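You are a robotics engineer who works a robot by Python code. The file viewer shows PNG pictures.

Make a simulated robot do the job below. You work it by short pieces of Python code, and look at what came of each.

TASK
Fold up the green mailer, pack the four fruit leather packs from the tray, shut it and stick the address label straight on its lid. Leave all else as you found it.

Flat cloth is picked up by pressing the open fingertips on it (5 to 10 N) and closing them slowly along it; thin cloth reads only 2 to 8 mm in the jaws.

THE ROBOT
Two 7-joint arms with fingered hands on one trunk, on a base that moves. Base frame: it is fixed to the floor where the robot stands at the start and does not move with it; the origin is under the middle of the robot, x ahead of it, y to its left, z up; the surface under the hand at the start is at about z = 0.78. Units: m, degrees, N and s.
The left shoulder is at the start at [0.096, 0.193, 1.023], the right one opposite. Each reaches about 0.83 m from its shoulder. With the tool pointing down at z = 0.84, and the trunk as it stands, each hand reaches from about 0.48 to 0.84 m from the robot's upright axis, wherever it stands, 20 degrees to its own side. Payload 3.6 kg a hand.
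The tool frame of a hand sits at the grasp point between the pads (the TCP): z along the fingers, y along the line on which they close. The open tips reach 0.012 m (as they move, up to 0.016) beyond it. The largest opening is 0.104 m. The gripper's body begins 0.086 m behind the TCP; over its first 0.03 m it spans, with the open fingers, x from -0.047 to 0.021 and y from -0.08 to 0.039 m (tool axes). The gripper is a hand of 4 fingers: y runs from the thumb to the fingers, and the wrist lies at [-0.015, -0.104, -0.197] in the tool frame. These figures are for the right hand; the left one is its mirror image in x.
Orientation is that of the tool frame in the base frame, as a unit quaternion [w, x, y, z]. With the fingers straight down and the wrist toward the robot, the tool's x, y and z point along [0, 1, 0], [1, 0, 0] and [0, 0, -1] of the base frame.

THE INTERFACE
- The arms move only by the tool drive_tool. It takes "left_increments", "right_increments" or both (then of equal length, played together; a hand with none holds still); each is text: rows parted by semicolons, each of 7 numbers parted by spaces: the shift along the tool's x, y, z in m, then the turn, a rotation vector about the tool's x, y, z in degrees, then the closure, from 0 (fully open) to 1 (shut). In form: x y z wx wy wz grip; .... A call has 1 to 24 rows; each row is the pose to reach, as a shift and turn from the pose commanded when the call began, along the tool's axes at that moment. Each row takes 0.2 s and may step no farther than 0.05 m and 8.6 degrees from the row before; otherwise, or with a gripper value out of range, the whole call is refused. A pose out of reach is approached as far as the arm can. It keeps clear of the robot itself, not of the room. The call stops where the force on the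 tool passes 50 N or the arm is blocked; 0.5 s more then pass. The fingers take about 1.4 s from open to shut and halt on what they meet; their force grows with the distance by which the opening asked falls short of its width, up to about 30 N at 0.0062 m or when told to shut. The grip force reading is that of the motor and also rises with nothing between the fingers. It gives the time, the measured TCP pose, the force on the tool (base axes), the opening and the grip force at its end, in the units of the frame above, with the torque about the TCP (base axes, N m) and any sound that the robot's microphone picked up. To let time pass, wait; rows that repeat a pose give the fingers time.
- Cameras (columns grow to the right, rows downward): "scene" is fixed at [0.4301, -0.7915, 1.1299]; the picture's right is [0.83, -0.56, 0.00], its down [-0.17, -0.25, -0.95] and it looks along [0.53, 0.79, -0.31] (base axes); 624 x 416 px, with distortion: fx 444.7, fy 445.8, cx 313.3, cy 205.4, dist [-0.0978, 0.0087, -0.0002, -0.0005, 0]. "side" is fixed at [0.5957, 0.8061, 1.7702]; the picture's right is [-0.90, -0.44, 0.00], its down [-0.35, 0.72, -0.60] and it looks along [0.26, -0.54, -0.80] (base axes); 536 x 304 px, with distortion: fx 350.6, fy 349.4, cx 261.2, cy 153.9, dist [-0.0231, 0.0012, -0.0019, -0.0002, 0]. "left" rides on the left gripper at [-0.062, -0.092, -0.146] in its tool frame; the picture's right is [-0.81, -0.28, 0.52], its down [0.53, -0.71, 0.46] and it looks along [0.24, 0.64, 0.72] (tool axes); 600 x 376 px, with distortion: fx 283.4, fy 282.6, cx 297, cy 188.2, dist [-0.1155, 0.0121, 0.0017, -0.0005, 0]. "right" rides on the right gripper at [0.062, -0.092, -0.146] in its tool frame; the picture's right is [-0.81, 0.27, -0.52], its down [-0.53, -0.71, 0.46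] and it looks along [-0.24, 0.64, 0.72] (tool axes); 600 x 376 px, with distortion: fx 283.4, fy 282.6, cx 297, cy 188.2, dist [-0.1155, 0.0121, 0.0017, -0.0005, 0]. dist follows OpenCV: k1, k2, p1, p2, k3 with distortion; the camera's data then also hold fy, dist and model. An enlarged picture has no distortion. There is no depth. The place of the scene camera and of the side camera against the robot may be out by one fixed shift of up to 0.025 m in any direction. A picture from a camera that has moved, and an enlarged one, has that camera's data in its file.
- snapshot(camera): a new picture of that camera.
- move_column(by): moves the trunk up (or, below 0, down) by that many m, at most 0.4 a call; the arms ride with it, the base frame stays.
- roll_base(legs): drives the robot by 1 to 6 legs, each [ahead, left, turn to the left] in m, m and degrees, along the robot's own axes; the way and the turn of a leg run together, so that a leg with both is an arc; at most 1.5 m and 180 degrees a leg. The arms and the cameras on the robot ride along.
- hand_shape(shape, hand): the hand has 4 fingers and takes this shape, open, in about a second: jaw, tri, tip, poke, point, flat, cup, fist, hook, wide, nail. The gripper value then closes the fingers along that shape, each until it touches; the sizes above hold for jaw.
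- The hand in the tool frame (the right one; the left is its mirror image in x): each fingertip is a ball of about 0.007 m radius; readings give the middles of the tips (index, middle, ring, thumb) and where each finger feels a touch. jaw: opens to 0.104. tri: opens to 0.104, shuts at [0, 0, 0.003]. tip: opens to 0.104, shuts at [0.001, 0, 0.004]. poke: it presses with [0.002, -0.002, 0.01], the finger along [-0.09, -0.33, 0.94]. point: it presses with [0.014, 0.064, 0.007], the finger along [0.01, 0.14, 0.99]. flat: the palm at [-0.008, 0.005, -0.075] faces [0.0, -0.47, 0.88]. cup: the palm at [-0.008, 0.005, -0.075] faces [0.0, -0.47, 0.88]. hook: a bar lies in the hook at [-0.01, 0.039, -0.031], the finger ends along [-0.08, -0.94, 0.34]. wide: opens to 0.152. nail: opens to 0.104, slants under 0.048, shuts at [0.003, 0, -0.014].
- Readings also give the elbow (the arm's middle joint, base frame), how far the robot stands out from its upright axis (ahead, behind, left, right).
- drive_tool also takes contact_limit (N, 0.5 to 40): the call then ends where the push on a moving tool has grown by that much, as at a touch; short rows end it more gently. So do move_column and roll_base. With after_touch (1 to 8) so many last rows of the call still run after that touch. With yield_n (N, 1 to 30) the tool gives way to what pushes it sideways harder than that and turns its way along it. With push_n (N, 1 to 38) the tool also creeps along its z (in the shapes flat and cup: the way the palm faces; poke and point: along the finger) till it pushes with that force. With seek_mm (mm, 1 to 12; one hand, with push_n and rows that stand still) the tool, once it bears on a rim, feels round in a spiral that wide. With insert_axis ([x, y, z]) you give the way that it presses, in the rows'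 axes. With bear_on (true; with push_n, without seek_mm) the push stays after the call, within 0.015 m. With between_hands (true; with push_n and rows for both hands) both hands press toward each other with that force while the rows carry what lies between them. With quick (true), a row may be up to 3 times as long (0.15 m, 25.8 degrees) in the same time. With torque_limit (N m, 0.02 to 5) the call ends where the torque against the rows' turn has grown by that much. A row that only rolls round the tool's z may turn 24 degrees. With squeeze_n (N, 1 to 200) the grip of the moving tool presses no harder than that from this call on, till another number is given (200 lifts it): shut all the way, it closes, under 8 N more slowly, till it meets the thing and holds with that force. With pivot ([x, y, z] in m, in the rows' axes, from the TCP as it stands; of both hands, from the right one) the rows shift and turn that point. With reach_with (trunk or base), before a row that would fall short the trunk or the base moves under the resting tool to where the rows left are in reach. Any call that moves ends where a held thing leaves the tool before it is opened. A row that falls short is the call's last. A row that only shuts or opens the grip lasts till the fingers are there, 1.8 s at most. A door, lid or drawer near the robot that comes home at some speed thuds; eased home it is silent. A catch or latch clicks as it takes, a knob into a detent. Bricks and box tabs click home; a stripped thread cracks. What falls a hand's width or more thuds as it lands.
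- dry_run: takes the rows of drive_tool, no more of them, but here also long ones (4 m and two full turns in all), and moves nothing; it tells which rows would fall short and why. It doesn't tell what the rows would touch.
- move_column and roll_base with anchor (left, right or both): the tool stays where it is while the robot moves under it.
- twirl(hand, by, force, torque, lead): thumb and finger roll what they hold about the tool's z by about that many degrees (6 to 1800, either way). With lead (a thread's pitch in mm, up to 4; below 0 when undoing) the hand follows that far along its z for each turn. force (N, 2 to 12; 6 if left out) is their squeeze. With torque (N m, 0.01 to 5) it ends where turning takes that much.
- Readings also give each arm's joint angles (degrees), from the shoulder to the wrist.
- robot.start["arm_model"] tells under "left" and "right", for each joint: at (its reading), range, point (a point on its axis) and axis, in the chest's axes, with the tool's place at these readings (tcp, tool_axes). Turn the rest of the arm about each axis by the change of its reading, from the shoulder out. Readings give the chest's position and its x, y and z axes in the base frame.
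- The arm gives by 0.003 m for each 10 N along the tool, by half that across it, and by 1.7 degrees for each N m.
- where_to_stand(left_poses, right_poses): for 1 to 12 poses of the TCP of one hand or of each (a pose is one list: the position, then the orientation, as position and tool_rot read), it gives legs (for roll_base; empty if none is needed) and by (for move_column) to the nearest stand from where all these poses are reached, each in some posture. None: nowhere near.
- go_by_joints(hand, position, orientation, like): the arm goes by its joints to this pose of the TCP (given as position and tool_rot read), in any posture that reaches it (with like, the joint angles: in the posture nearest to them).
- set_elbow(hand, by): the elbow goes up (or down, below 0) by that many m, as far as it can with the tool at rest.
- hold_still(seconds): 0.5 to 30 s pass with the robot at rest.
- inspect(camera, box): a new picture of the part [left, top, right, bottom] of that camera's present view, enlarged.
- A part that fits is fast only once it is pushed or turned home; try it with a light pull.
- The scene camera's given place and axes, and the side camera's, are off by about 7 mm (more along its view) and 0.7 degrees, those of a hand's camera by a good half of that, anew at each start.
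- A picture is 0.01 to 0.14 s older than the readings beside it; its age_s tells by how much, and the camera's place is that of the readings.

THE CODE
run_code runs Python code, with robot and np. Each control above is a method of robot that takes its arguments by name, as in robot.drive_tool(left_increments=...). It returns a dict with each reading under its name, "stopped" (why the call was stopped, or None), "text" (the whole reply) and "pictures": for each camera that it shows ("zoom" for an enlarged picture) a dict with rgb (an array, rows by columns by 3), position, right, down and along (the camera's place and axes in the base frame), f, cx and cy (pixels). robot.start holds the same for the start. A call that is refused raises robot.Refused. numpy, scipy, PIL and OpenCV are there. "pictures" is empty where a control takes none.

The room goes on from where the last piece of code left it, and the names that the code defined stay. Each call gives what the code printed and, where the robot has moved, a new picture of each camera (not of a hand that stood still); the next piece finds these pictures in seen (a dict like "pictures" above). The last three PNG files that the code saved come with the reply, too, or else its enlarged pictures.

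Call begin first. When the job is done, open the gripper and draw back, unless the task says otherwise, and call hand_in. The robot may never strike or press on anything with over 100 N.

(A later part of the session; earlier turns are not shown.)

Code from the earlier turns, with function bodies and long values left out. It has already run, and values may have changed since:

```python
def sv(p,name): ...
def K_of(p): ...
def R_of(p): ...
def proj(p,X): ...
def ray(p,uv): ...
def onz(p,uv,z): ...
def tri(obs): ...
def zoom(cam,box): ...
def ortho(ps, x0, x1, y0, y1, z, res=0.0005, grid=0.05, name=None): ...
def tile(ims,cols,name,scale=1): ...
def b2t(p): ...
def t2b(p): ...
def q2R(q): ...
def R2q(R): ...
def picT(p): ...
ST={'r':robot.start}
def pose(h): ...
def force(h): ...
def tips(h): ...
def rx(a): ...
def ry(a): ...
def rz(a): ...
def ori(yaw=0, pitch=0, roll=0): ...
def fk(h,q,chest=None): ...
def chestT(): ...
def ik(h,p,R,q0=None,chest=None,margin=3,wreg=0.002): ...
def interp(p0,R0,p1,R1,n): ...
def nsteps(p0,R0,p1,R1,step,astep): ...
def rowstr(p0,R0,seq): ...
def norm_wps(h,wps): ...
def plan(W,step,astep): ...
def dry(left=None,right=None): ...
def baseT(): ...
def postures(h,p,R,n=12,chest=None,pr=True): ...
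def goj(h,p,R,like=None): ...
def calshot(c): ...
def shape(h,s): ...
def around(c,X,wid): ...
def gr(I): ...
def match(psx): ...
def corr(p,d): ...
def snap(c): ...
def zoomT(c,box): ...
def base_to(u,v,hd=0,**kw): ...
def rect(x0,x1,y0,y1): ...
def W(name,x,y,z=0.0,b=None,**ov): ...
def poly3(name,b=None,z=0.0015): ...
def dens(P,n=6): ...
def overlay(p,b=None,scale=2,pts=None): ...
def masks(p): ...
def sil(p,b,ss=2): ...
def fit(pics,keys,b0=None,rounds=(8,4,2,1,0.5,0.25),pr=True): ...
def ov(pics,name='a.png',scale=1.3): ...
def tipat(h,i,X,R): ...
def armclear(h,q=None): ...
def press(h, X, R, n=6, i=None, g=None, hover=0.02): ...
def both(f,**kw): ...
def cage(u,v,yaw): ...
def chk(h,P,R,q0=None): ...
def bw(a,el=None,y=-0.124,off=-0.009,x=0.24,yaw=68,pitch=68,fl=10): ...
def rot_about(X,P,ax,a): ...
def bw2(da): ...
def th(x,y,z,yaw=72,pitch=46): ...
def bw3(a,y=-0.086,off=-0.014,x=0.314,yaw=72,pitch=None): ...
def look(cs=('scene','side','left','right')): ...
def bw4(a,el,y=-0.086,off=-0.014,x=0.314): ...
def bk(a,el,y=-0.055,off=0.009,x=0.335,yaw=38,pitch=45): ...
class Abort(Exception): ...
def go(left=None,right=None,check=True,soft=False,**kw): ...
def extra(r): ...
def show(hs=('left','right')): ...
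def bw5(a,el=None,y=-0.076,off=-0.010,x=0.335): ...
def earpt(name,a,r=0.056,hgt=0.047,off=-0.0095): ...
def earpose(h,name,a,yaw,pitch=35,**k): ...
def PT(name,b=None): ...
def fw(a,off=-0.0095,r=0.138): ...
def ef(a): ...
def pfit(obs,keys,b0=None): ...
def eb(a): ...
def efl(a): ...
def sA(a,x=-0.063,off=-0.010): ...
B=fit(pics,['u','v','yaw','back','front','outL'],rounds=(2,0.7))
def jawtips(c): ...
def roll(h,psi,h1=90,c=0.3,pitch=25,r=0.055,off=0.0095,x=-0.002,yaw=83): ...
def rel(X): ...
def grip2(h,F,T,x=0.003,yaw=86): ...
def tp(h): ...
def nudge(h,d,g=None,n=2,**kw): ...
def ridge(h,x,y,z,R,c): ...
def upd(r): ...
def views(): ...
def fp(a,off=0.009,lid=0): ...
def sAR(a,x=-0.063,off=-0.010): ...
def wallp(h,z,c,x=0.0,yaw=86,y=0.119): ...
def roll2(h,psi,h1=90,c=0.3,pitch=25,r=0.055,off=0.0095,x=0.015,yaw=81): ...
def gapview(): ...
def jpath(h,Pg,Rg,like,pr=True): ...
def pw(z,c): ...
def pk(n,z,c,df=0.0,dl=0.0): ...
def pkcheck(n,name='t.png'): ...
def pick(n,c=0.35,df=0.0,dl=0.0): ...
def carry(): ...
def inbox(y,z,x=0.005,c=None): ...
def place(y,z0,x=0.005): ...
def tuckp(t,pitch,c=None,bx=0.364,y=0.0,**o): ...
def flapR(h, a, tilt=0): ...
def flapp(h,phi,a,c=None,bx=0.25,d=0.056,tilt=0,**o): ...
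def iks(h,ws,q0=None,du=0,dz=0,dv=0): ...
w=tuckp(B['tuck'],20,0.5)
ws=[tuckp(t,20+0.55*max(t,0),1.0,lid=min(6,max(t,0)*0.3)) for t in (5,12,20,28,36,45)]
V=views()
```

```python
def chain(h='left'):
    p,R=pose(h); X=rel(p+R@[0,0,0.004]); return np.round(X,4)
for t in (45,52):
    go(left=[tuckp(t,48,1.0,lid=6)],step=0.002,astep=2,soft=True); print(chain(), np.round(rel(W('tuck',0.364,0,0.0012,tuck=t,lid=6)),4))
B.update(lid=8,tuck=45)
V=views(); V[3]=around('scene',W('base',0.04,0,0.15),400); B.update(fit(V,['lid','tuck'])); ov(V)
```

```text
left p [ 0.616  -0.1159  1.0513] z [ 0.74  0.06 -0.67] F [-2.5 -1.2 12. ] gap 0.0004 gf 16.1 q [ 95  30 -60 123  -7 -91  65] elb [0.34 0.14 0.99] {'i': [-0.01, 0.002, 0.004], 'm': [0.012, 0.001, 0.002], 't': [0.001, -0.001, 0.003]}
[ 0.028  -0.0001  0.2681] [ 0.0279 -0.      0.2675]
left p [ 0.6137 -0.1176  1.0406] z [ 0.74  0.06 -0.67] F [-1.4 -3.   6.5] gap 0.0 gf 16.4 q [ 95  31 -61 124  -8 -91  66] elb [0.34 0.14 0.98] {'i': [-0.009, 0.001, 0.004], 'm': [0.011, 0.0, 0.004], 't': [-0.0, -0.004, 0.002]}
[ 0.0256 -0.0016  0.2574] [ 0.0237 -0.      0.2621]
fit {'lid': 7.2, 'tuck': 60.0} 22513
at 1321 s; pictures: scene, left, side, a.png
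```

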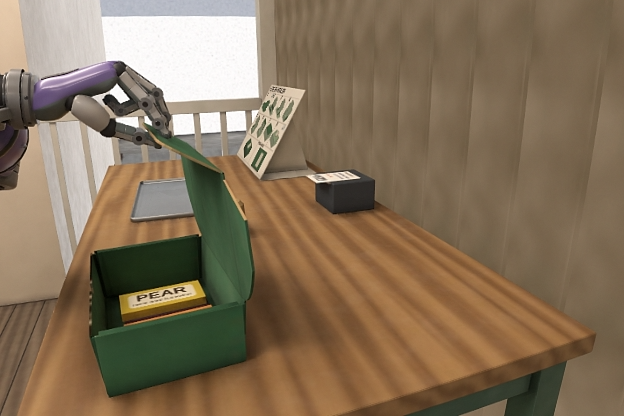

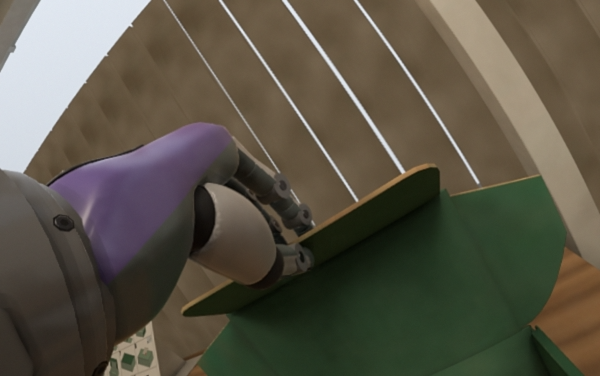

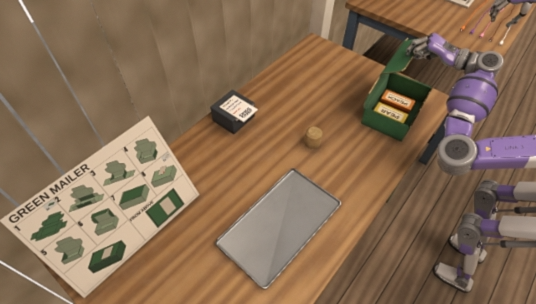

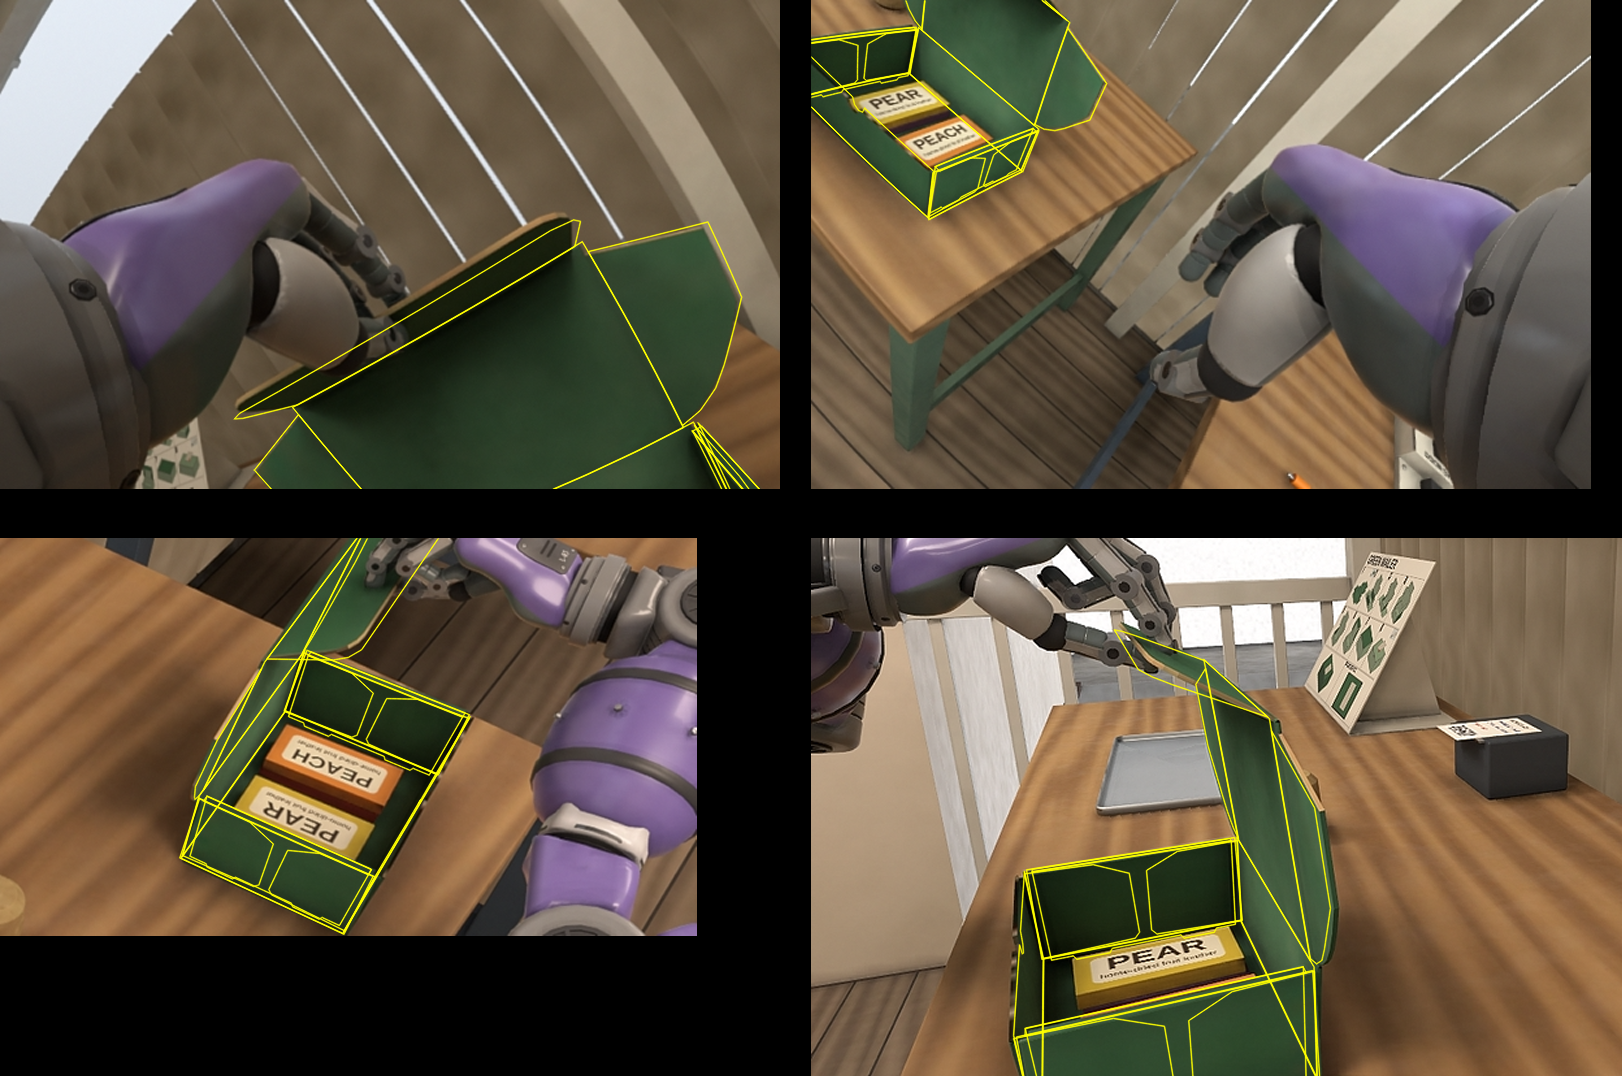

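```python
go(left=[tuckp(t,pt,1.0,bx=0.362,lid=7) for t,pt in ((64,54),(72,61),(80,68))],step=0.004,astep=3,soft=True); print(chain())
go(left=[tuckp(t,pt,1.0,bx=0.362,lid=7) for t,pt in ((88,74),(96,80))],step=0.004,astep=3,soft=True); print(chain(), np.round(rel(W('tuck',0.362,0,0.0012,tuck=96,lid=7)),4))
B.update(lid=7,tuck=96)
V=views(); V[3]=around('scene',W('base',0.04,0,0.15),400); B.update(fit(V,['lid','tuck'])); ov(V)
```

```text
left p [ 0.6    -0.116   1.0175] z [ 0.92  0.08 -0.38] F [-1.7 -2.4  5.7] gap 0.0 gf 15.5 q [ 85  35 -72 124 -41 -83  79] elb [0.31 0.16 0.95] {'i': [-0.009, -0.0, 0.004], 'm': [0.014, 0.001, 0.007], 't': [0.001, -0.004, 0.002]}
[0.0129 0.0011 0.2355]
left p [ 0.5999 -0.1165  1.0021] z [ 0.98  0.08 -0.17] F [-1.6 -1.3  6.1] gap 0.0 gf 15.5 q [ 82  35 -77 116 -62 -80  91] elb [0.3  0.16 0.93] {'i': [-0.008, 0.0, 0.004], 'm': [0.014, 0.002, 0.008], 't': [0.001, -0.006, -0.0]}
[0.0129 0.0005 0.2209] [0.0145 0.     0.2203]
fit {'lid': 8.5, 'tuck': 102.0} 21491
at 1325 s; pictures: scene, left, side, a.png
```

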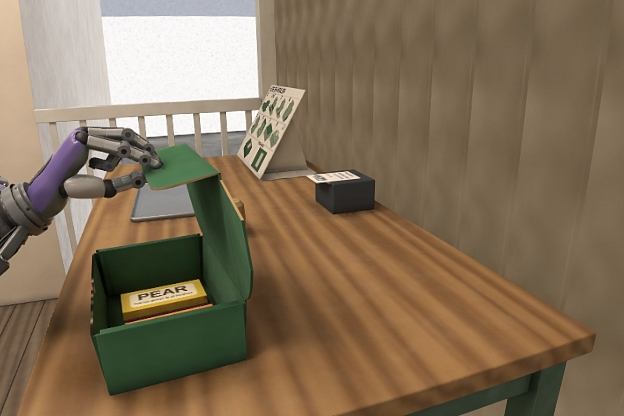

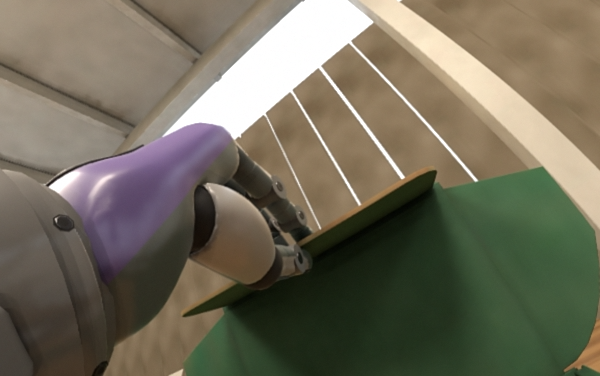

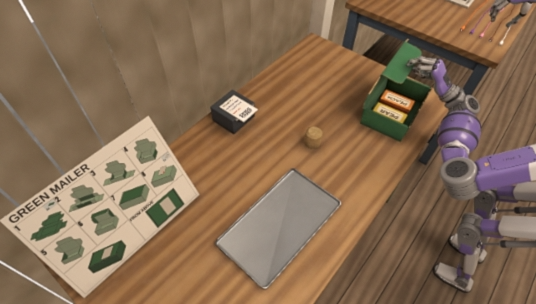

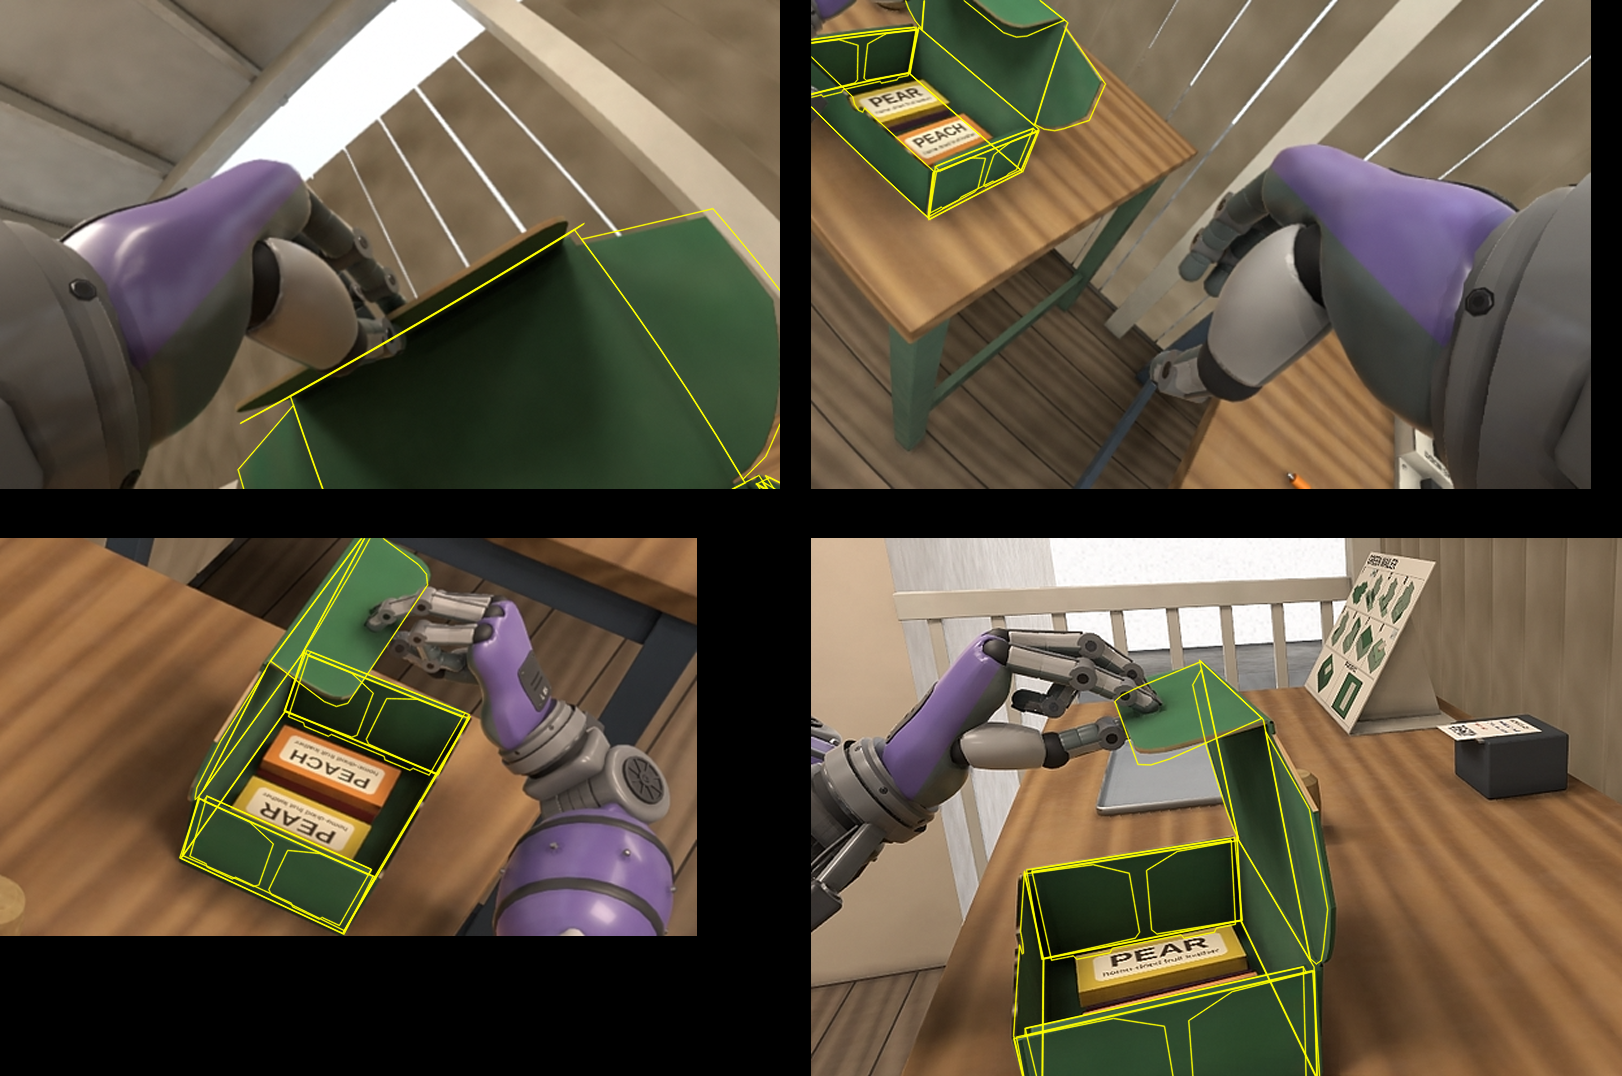

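```python
go(left=[tuckp(t,pt,1.0,bx=0.362,lid=l) for t,pt,l in ((88,76,5),(80,72,3),(74,70,2))],step=0.004,astep=3,soft=True)
p,R=pose('left'); go(left=[(p,R,0.62)]*5,soft=True)
go(left=[(p-0.05*R[:,2],R),(p-0.06*R[:,2]+[0,0.04,0],ori(-15,55))],soft=True)
B.update(lid=0,tuck=68)
V=views(); V[3]=around('scene',W('base',0.04,0,0.15),400); B.update(fit(V,['u','v','yaw','lid','tuck'])); ov(V)
```

```text
left p [ 0.6185 -0.1166  1.0242] z [ 0.93  0.07 -0.35] F [-0.6 -2.6  2.5] gap 0.0 gf 16.2 q [ 86  34 -71 120 -42 -80  80] elb [0.31 0.15 0.95] {'i': [-0.002, -0.0, 0.004], 'm': [0.009, 0.001, 0.004], 't': [0.004, -0.004, 0.002]}
left p [ 0.6185 -0.115   1.0241] z [ 0.93  0.07 -0.35] F [-0.2 -0.4 -0.7] gap 0.0398 gf 0.1 q [ 86  34 -71 120 -42 -80  80] elb [0.31 0.16 0.95] 
left p [ 0.5635 -0.0803  1.0454] z [ 0.79 -0.21 -0.58] F [-0.2  0.6 -0.1] gap 0.0398 gf 0.0 q [ 91  59 -63 138  -6 -60  78] elb [0.25 0.26 1.02] 
fit {'u': 0.593, 'v': -0.1122, 'yaw': 4.5, 'lid': 2.2, 'tuck': 65.8} 22205
at 1332 s; pictures: scene, left, side, a.png
```

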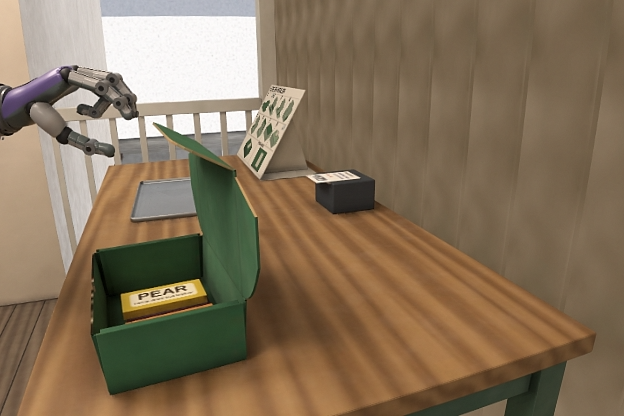

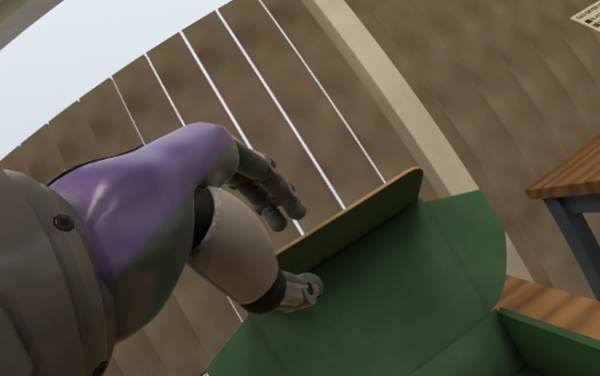

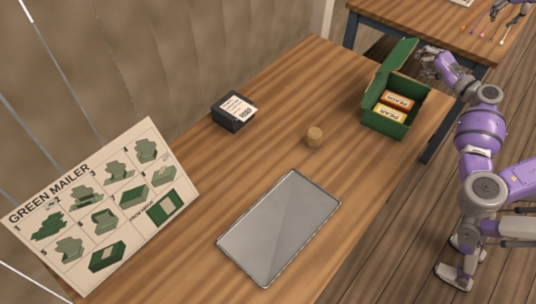

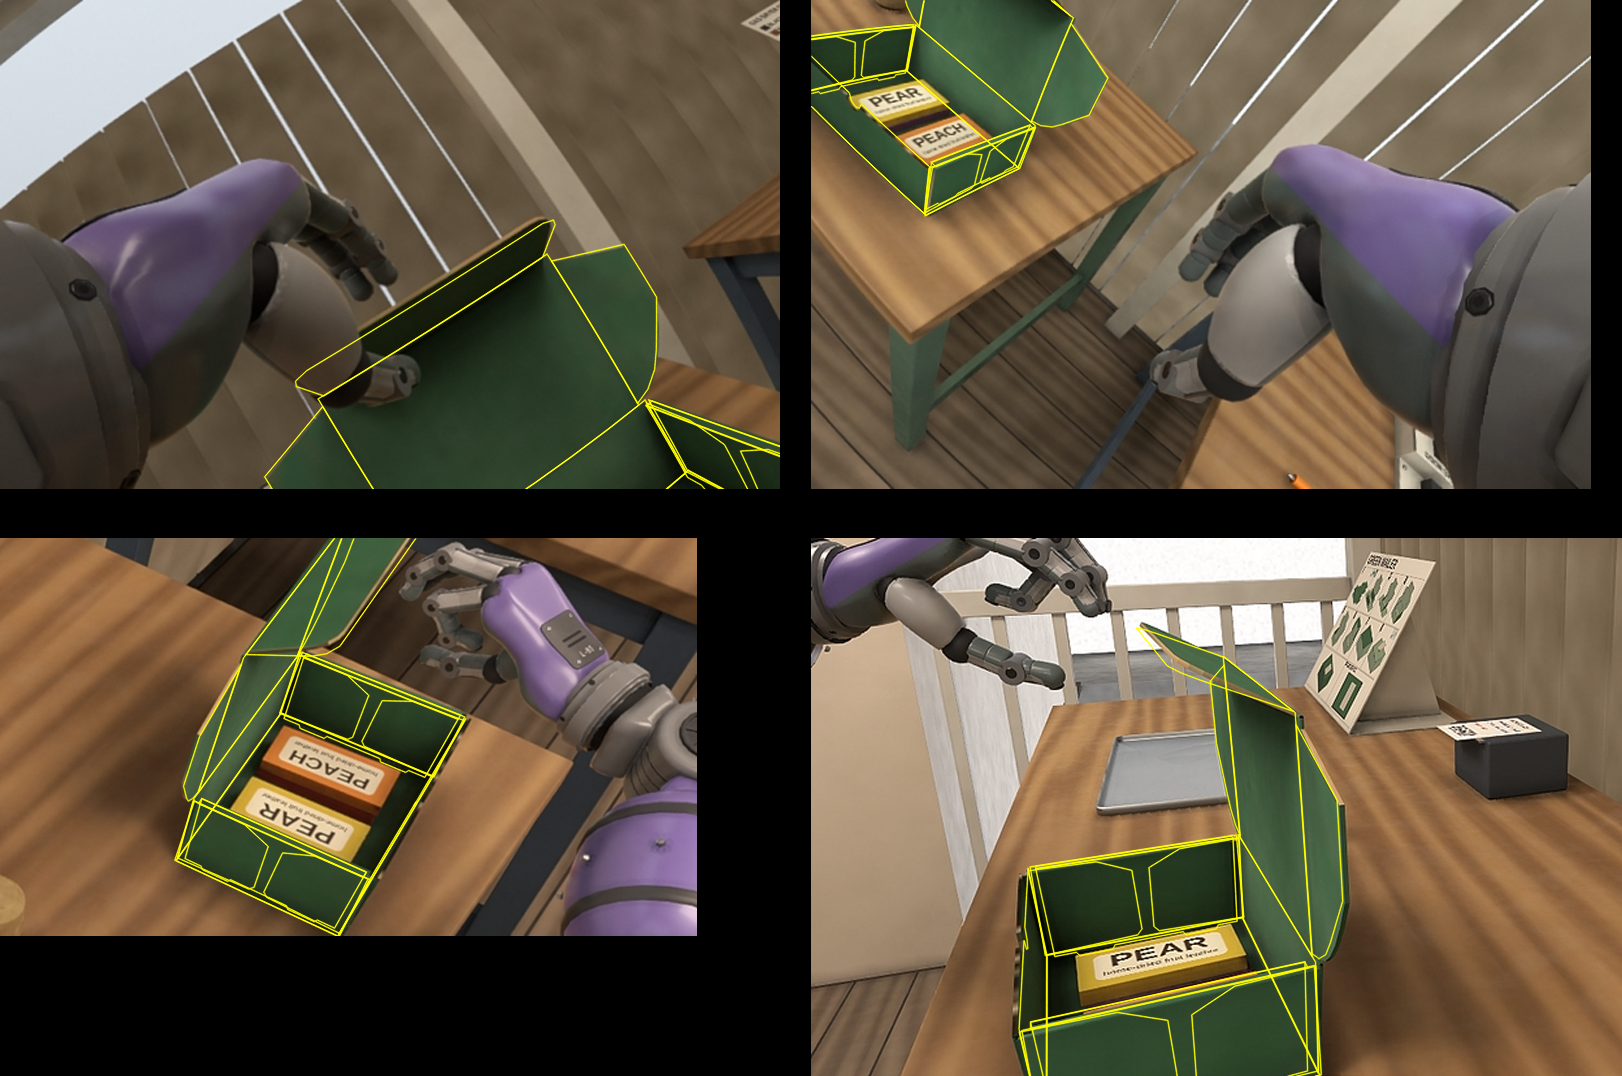

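```python
shape('right','tri')
wl=flapp('left',0,8,0.5,d=0.10,tilt=15); wr=flapp('right',0,8,0.5,d=0.10,tilt=15)
L=[(np.array([0.55,0.04,1.02]),ori(-40,45),0.5),(np.array([0.60,0.12,0.98]),flapR('left',25,25)),wl]
Rr=[(np.array([0.52,-0.45,1.03]),ori(30,25),0.5),(np.array([0.62,-0.37,0.98]),flapR('right',25,25)),wr]
dry(left=L,right=Rr)
iks('left',L); iks('right',Rr)
```

```text
every row is in reach
left fingertips at the last pose, as now bent (base frame): [[0.689, -0.057, 0.96], [0.689, -0.053, 0.944], [0.657, 0.01, 0.944], [0.634, -0.053, 0.953]]
right fingertips at the last pose, as now bent (base frame): [[0.651, -0.486, 0.963], [0.651, -0.49, 0.945], [0.57, -0.526, 0.944], [0.538, -0.455, 0.954]]
l [0.55 0.04 1.02] [105.  86. -76. 118. -37.  11. 124.] 0.0 0.0 elb [0.14 0.31 1.1 ] wr [0.4  0.19 1.09]
l [0.6  0.12 0.98] [107.  85. -84. 107.  78. -12.  82.] 0.0 0.0 elb [0.14 0.31 1.09] wr [0.42 0.23 1.05]
l [0.656 0.108 0.955] [ 76.  60. -40.  73. 136. -39.   9.] 0.0 0.0 elb [0.22 0.26 1.  ] wr [0.51 0.28 0.99]
r [ 0.52 -0.45  1.03] [ 98.  87. -52. 123.  88. -40.   9.] 0.0 0.0 elb [ 0.13 -0.69  1.11] wr [ 0.37 -0.55  1.16]
r [ 0.62 -0.37  0.98] [ 78.  64. -45. 109.  62. -29.  88.] 0.0 0.0 elb [ 0.21 -0.65  1.01] wr [ 0.46 -0.51  1.05]
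r [ 0.689 -0.32   0.955] [ 83.  41. -42.  74. 114. -37.  23.] 0.0 0.0 elb [ 0.29 -0.57  0.96] wr [ 0.57 -0.51  0.99]
at 1333 s; pictures: scene, right, side
```

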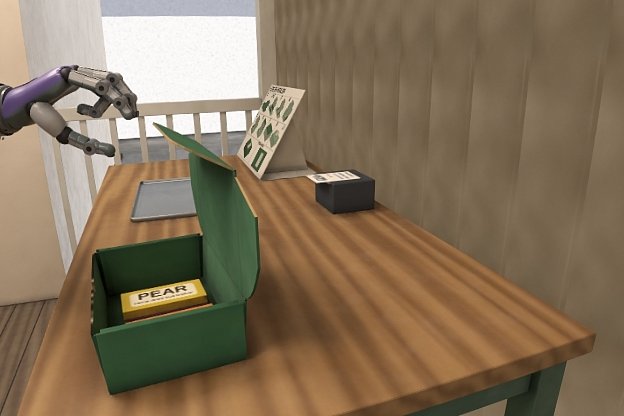

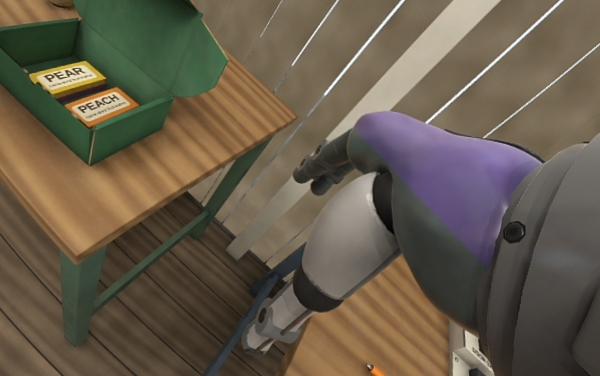

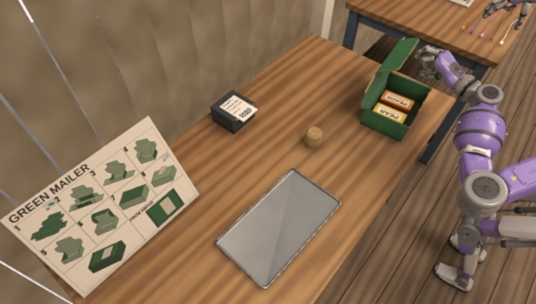

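```python
L=[(np.array([0.57,0.03,1.01]),ori(-25,28),0.5),(np.array([0.61,0.13,0.98]),flapR('left',22,38)),wl]
iks('left',L)
go(left=L,right=Rr,step=0.02,astep=5)
V=views(); V[3]=around('scene',W('base',0.04,0,0.15),400); ov(V)
```

```text
l [0.57 0.03 1.01] [100.  75. -58. 121.  63. -41.  30.] 0.0 0.0 elb [0.19 0.3  1.08] wr [0.41 0.12 1.14]
l [0.61 0.13 0.98] [ 93.  80. -59. 102.  84. -32.  67.] 0.0 0.0 elb [0.16 0.31 1.08] wr [0.44 0.23 1.09]
l [0.656 0.108 0.955] [ 71.  56. -29.  73. 126. -42.  14.] 0.0 0.0 elb [0.22 0.25 0.98] wr [0.51 0.28 0.99]
left p [0.6545 0.1079 0.9539] z [ 0.21 -0.94 -0.25] F [-0.1 -0.4 -0.5] gap 0.051 gf 0.0 q [ 80  62 -47  73 144 -37   4] elb [0.22 0.27 1.01] 
right p [ 0.6888 -0.3203  0.9543] z [ 0.06  0.96 -0.26] F [-0.2  0.  -0.8] gap 0.0521 gf 0.1 q [ 85  42 -45  74 117 -35  22] elb [ 0.29 -0.58  0.97]
at 1342 s; pictures: scene, right, left, side, a.png
```

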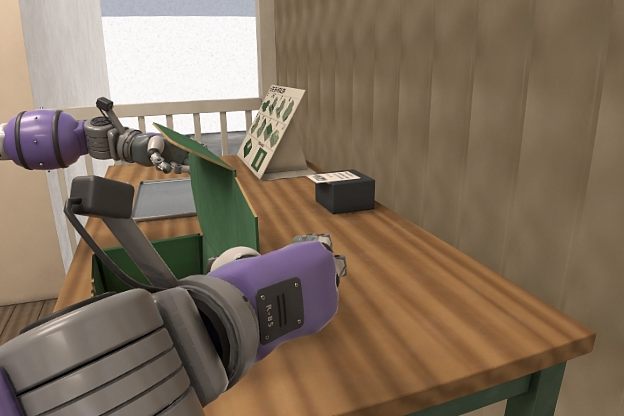

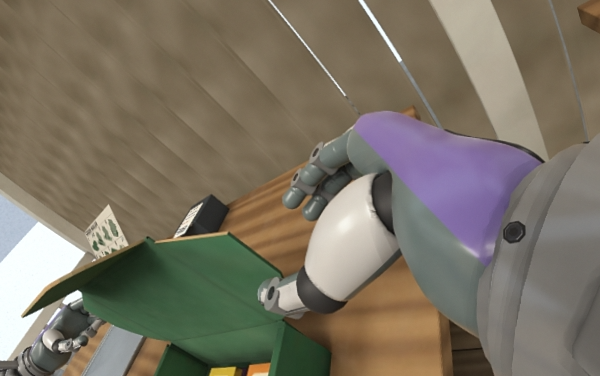

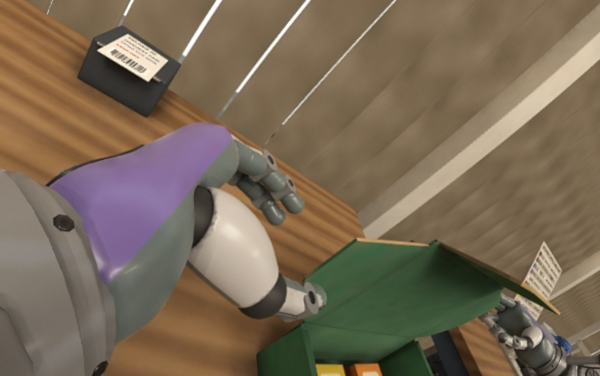

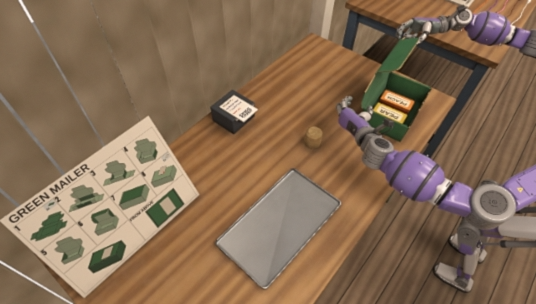

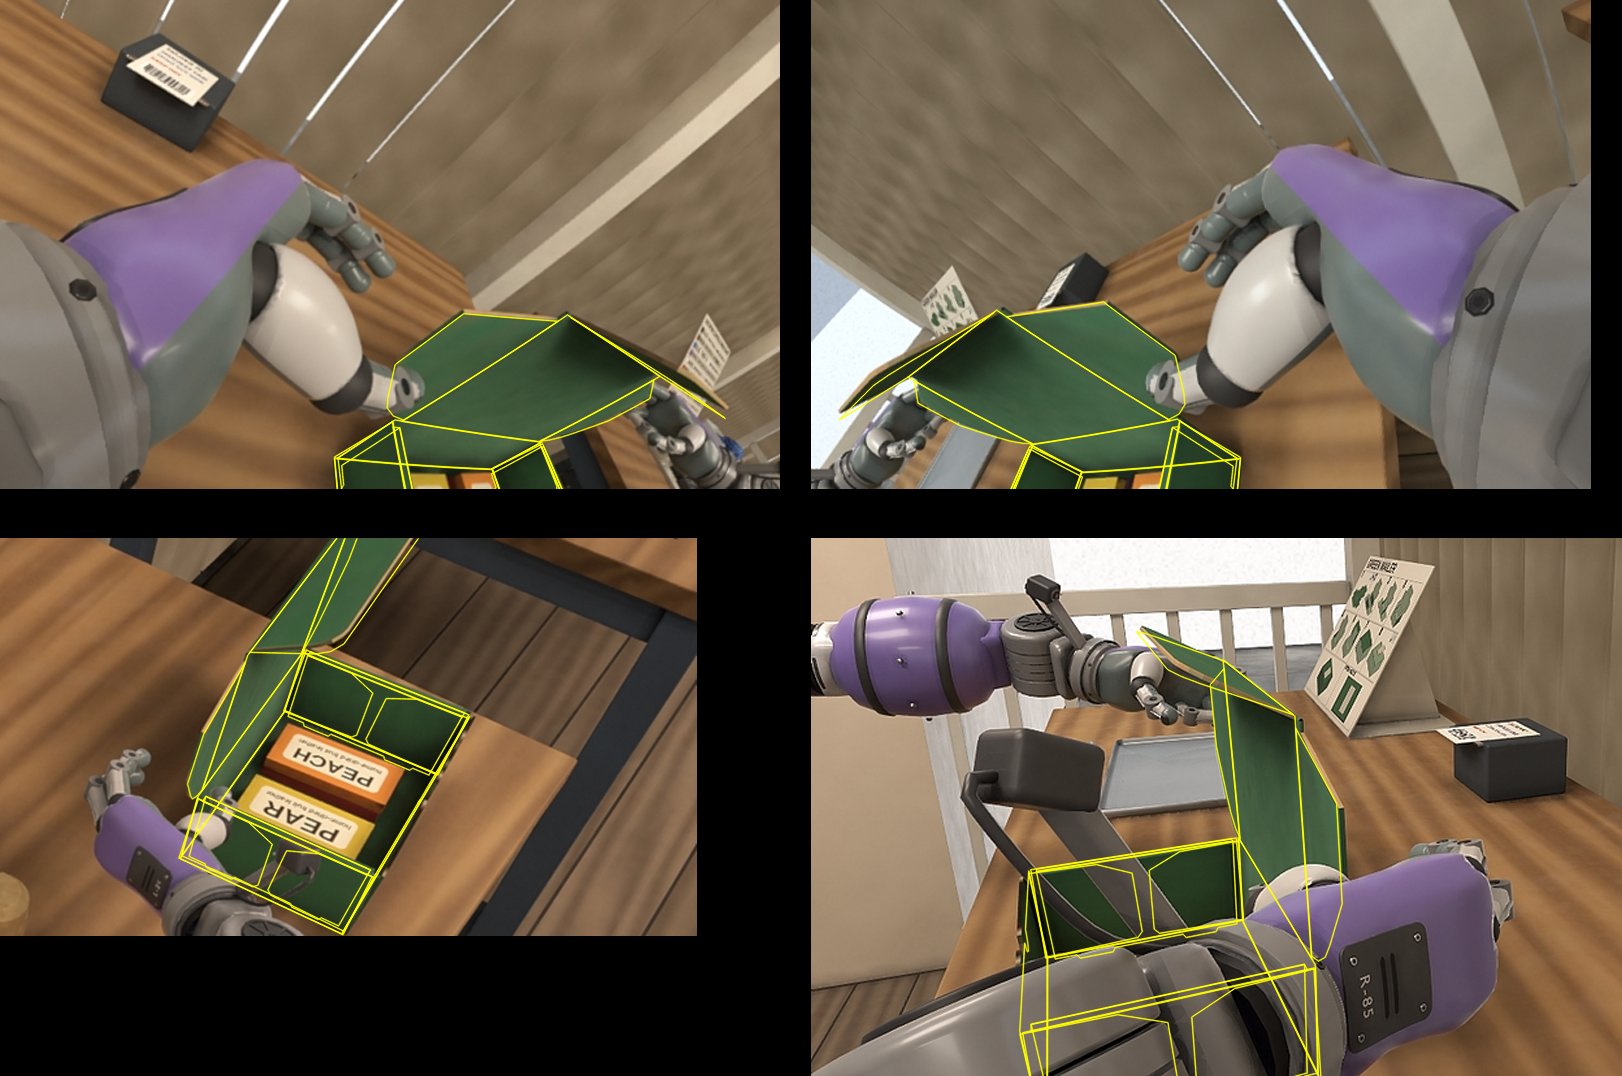

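```python
LAB=[around('left',[1.0,0.29,0.86],150)]
B.update(fit(V,['u','v','yaw','lid','tuck','flL','flR']))
wl=flapp('left',B['flL'],8,0.5,tilt=15); wr=flapp('right',B['flR'],8,0.5,tilt=15)
go(left=[wl],right=[wr],step=0.01,contact_limit=3)
go(left=[(wl[0],wl[1],1.0)]*9,right=[(wr[0],wr[1],1.0)]*9,squeeze_n=16,soft=True); tp('left'); tp('right')
V=views(); V[3]=around('scene',W('base',0.04,0,0.15),400); ov(V)
```

```text
fit {'u': 0.5925, 'v': -0.1132, 'yaw': 5.1, 'lid': 2.2, 'tuck': 66.1, 'flL': 0.8, 'flR': 1.0} 12013
left p [0.657  0.063  0.9543] z [ 0.22 -0.94 -0.26] F [-0.1 -0.  -0.5] gap 0.051 gf 0.0 q [ 82  62 -51  81 139 -28  11] elb [0.23 0.27 1.01] 
right p [ 0.686  -0.276   0.9547] z [ 0.05  0.96 -0.26] F [0.4 0.3 0.2] gap 0.0521 gf 0.2 q [ 87  40 -51  77 112 -30  29] elb [ 0.3  -0.57  0.97] 
left p [0.6573 0.0653 0.9547] z [ 0.22 -0.94 -0.27] F [1.  0.6 0.3] gap 0.0 gf 15.9 q [ 82  62 -51  81 138 -28  11] elb [0.22 0.27 1.01] {'i': [-0.01, -0.002, 0.004], 'm': [0.008, -0.001, 0.003], 't': [0.0, -0.004, 0.003]}
right p [ 0.6871 -0.2758  0.9547] z [ 0.04  0.97 -0.26] F [-0.3 -1.   0.6] gap 0.0002 gf 16.3 q [ 87  40 -50  76 113 -30  28] elb [ 0.3  -0.56  0.97] {'i': [0.008, -0.004, 0.003], 'm': [-0.006, -0.003, 0.003], 't': [0.0, -0.006, 0.003]}
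tips [0.0838, 0.1657, 0.1827] [0.0854, 0.1705, 0.1667] [0.0642, 0.2366, 0.1668] [0.0717, 0.1688, 0.1736]
tips [0.0818, -0.1658, 0.1811] [0.0818, -0.1696, 0.1664] [0.0654, -0.2348, 0.1661] [0.0689, -0.1651, 0.1743]
at 1347 s; pictures: scene, right, left, side, a.png
```

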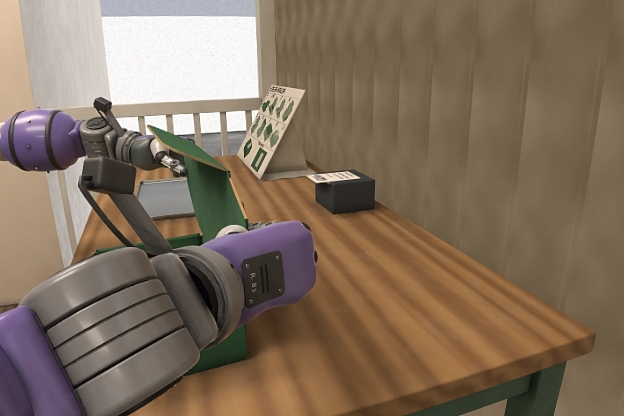

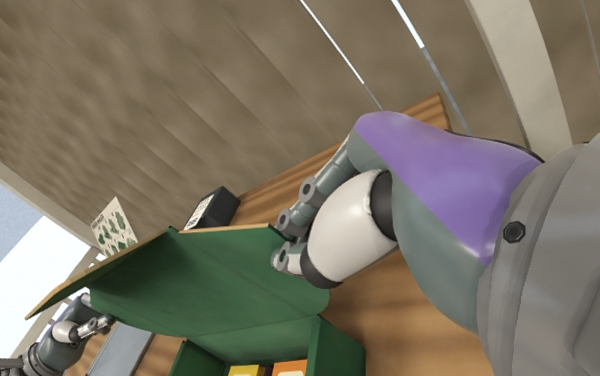

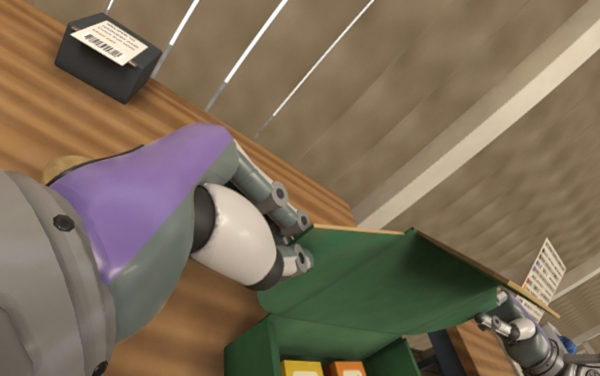

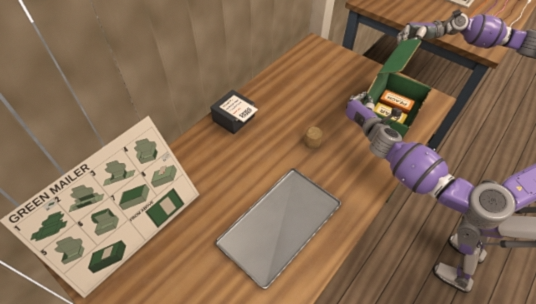

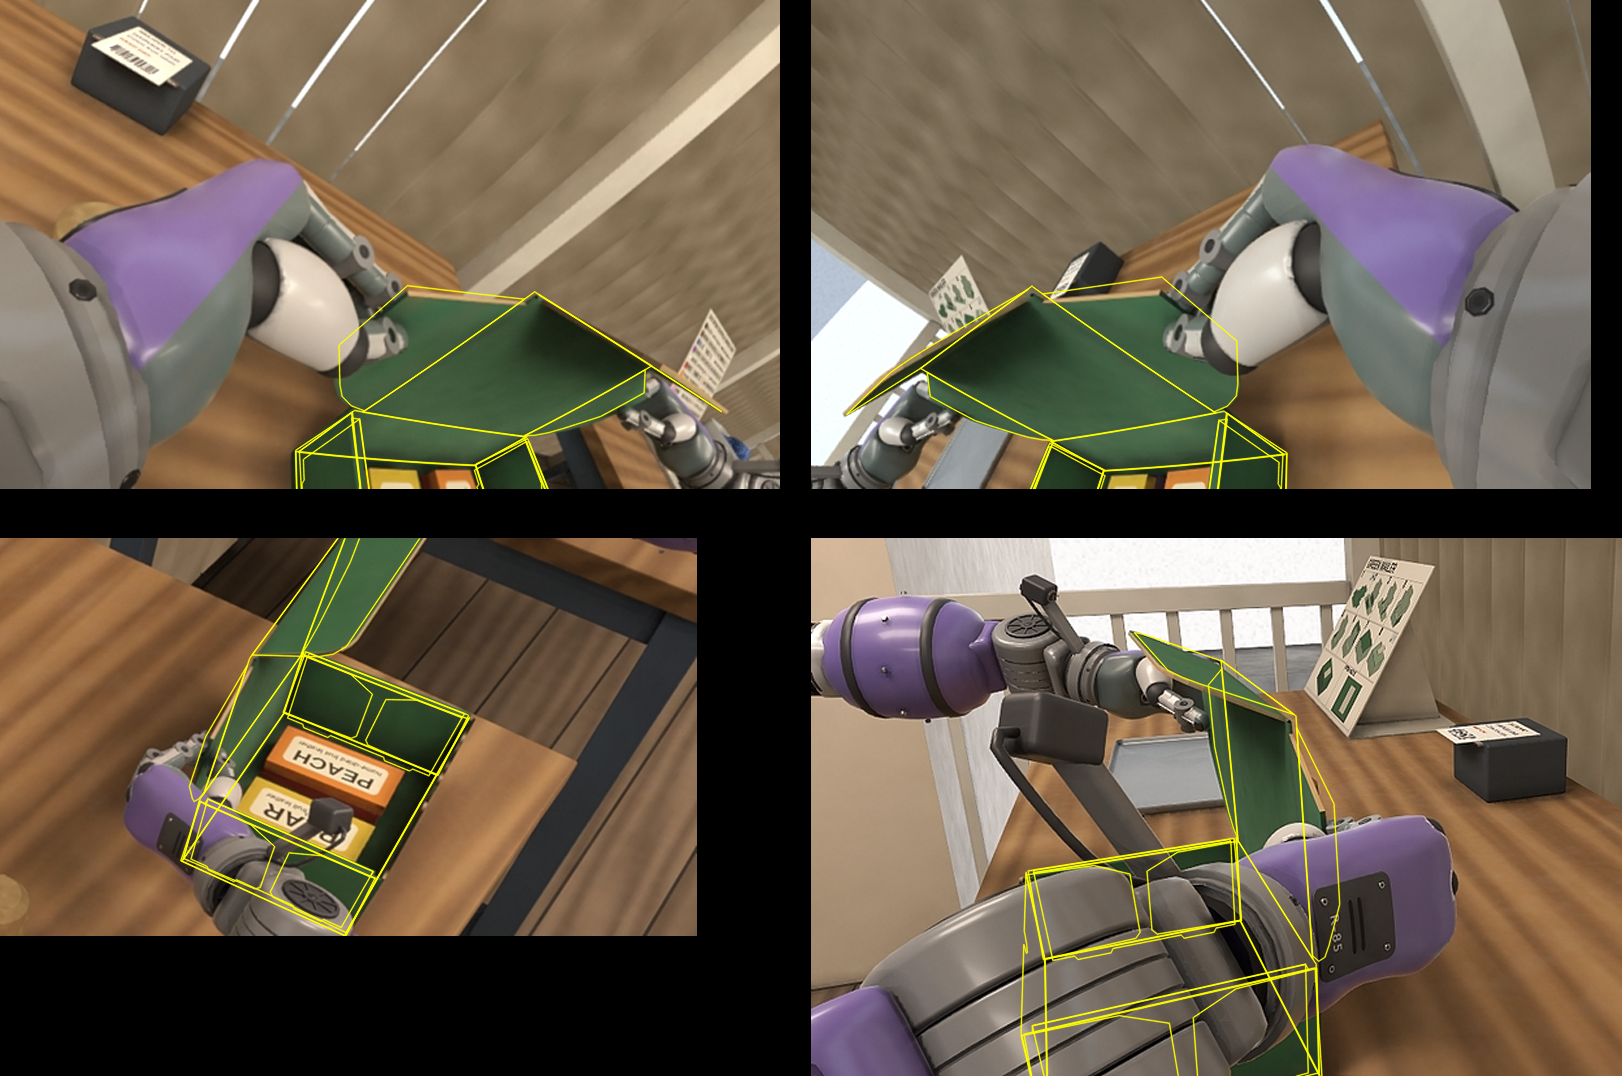

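```python
def fl2(phs,lid=0,c=1.0,d=0.056,af=lambda ph:8+0.52*ph,**kw):
    return go(left=[flapp('left',ph,af(ph),c,d=d,tilt=15,lid=lid) for ph in phs],right=[flapp('right',ph,af(ph),c,d=d,tilt=15,lid=lid) for ph in phs],step=0.004,astep=2.5,soft=True,**kw)
fl2((10,20,28,36,45),lid=-3); tp('left'); tp('right')
B.update(flL=40,flR=40,lid=4)
V=views(); V[3]=around('scene',W('base',0.04,0,0.15),400); B.update(fit(V,['lid','flL','flR'])); ov(V)
```

```text
left p [0.6258 0.0473 0.9569] z [ 0.58 -0.77 -0.26] F [-1.1  6.8 -1.3] gap 0.0 gf 15.7 q [ 129   73 -118  113  156   26   15] elb [0.2  0.29 1.1 ] {'i': [-0.01, -0.001, 0.004], 'm': [0.007, 0.0, 0.003], 't': [-0.001, -0.004, 0.003]}
right p [ 0.6553 -0.2659  0.9589] z [ 0.44  0.86 -0.26] F [ 1.  -5.6 -0.8] gap 0.0002 gf 15.9 q [ 71  40 -40 108  23 -36 113] elb [ 0.26 -0.57  0.92] {'i': [0.011, -0.002, 0.005], 'm': [-0.005, -0.002, 0.008], 't': [0.001, -0.008, -0.002]}
tips [0.0535, 0.1527, 0.185] [0.0527, 0.1573, 0.1689] [0.0073, 0.2129, 0.1687] [0.0417, 0.1504, 0.1762]
tips [0.0537, -0.154, 0.1865] [0.0516, -0.1581, 0.1692] [0.008, -0.2156, 0.1718] [0.0408, -0.1486, 0.1789]
fit {'lid': 0.6, 'flL': 47.1, 'flR': 46.8} 24816
at 1351 s; pictures: scene, right, left, side, a.png
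```

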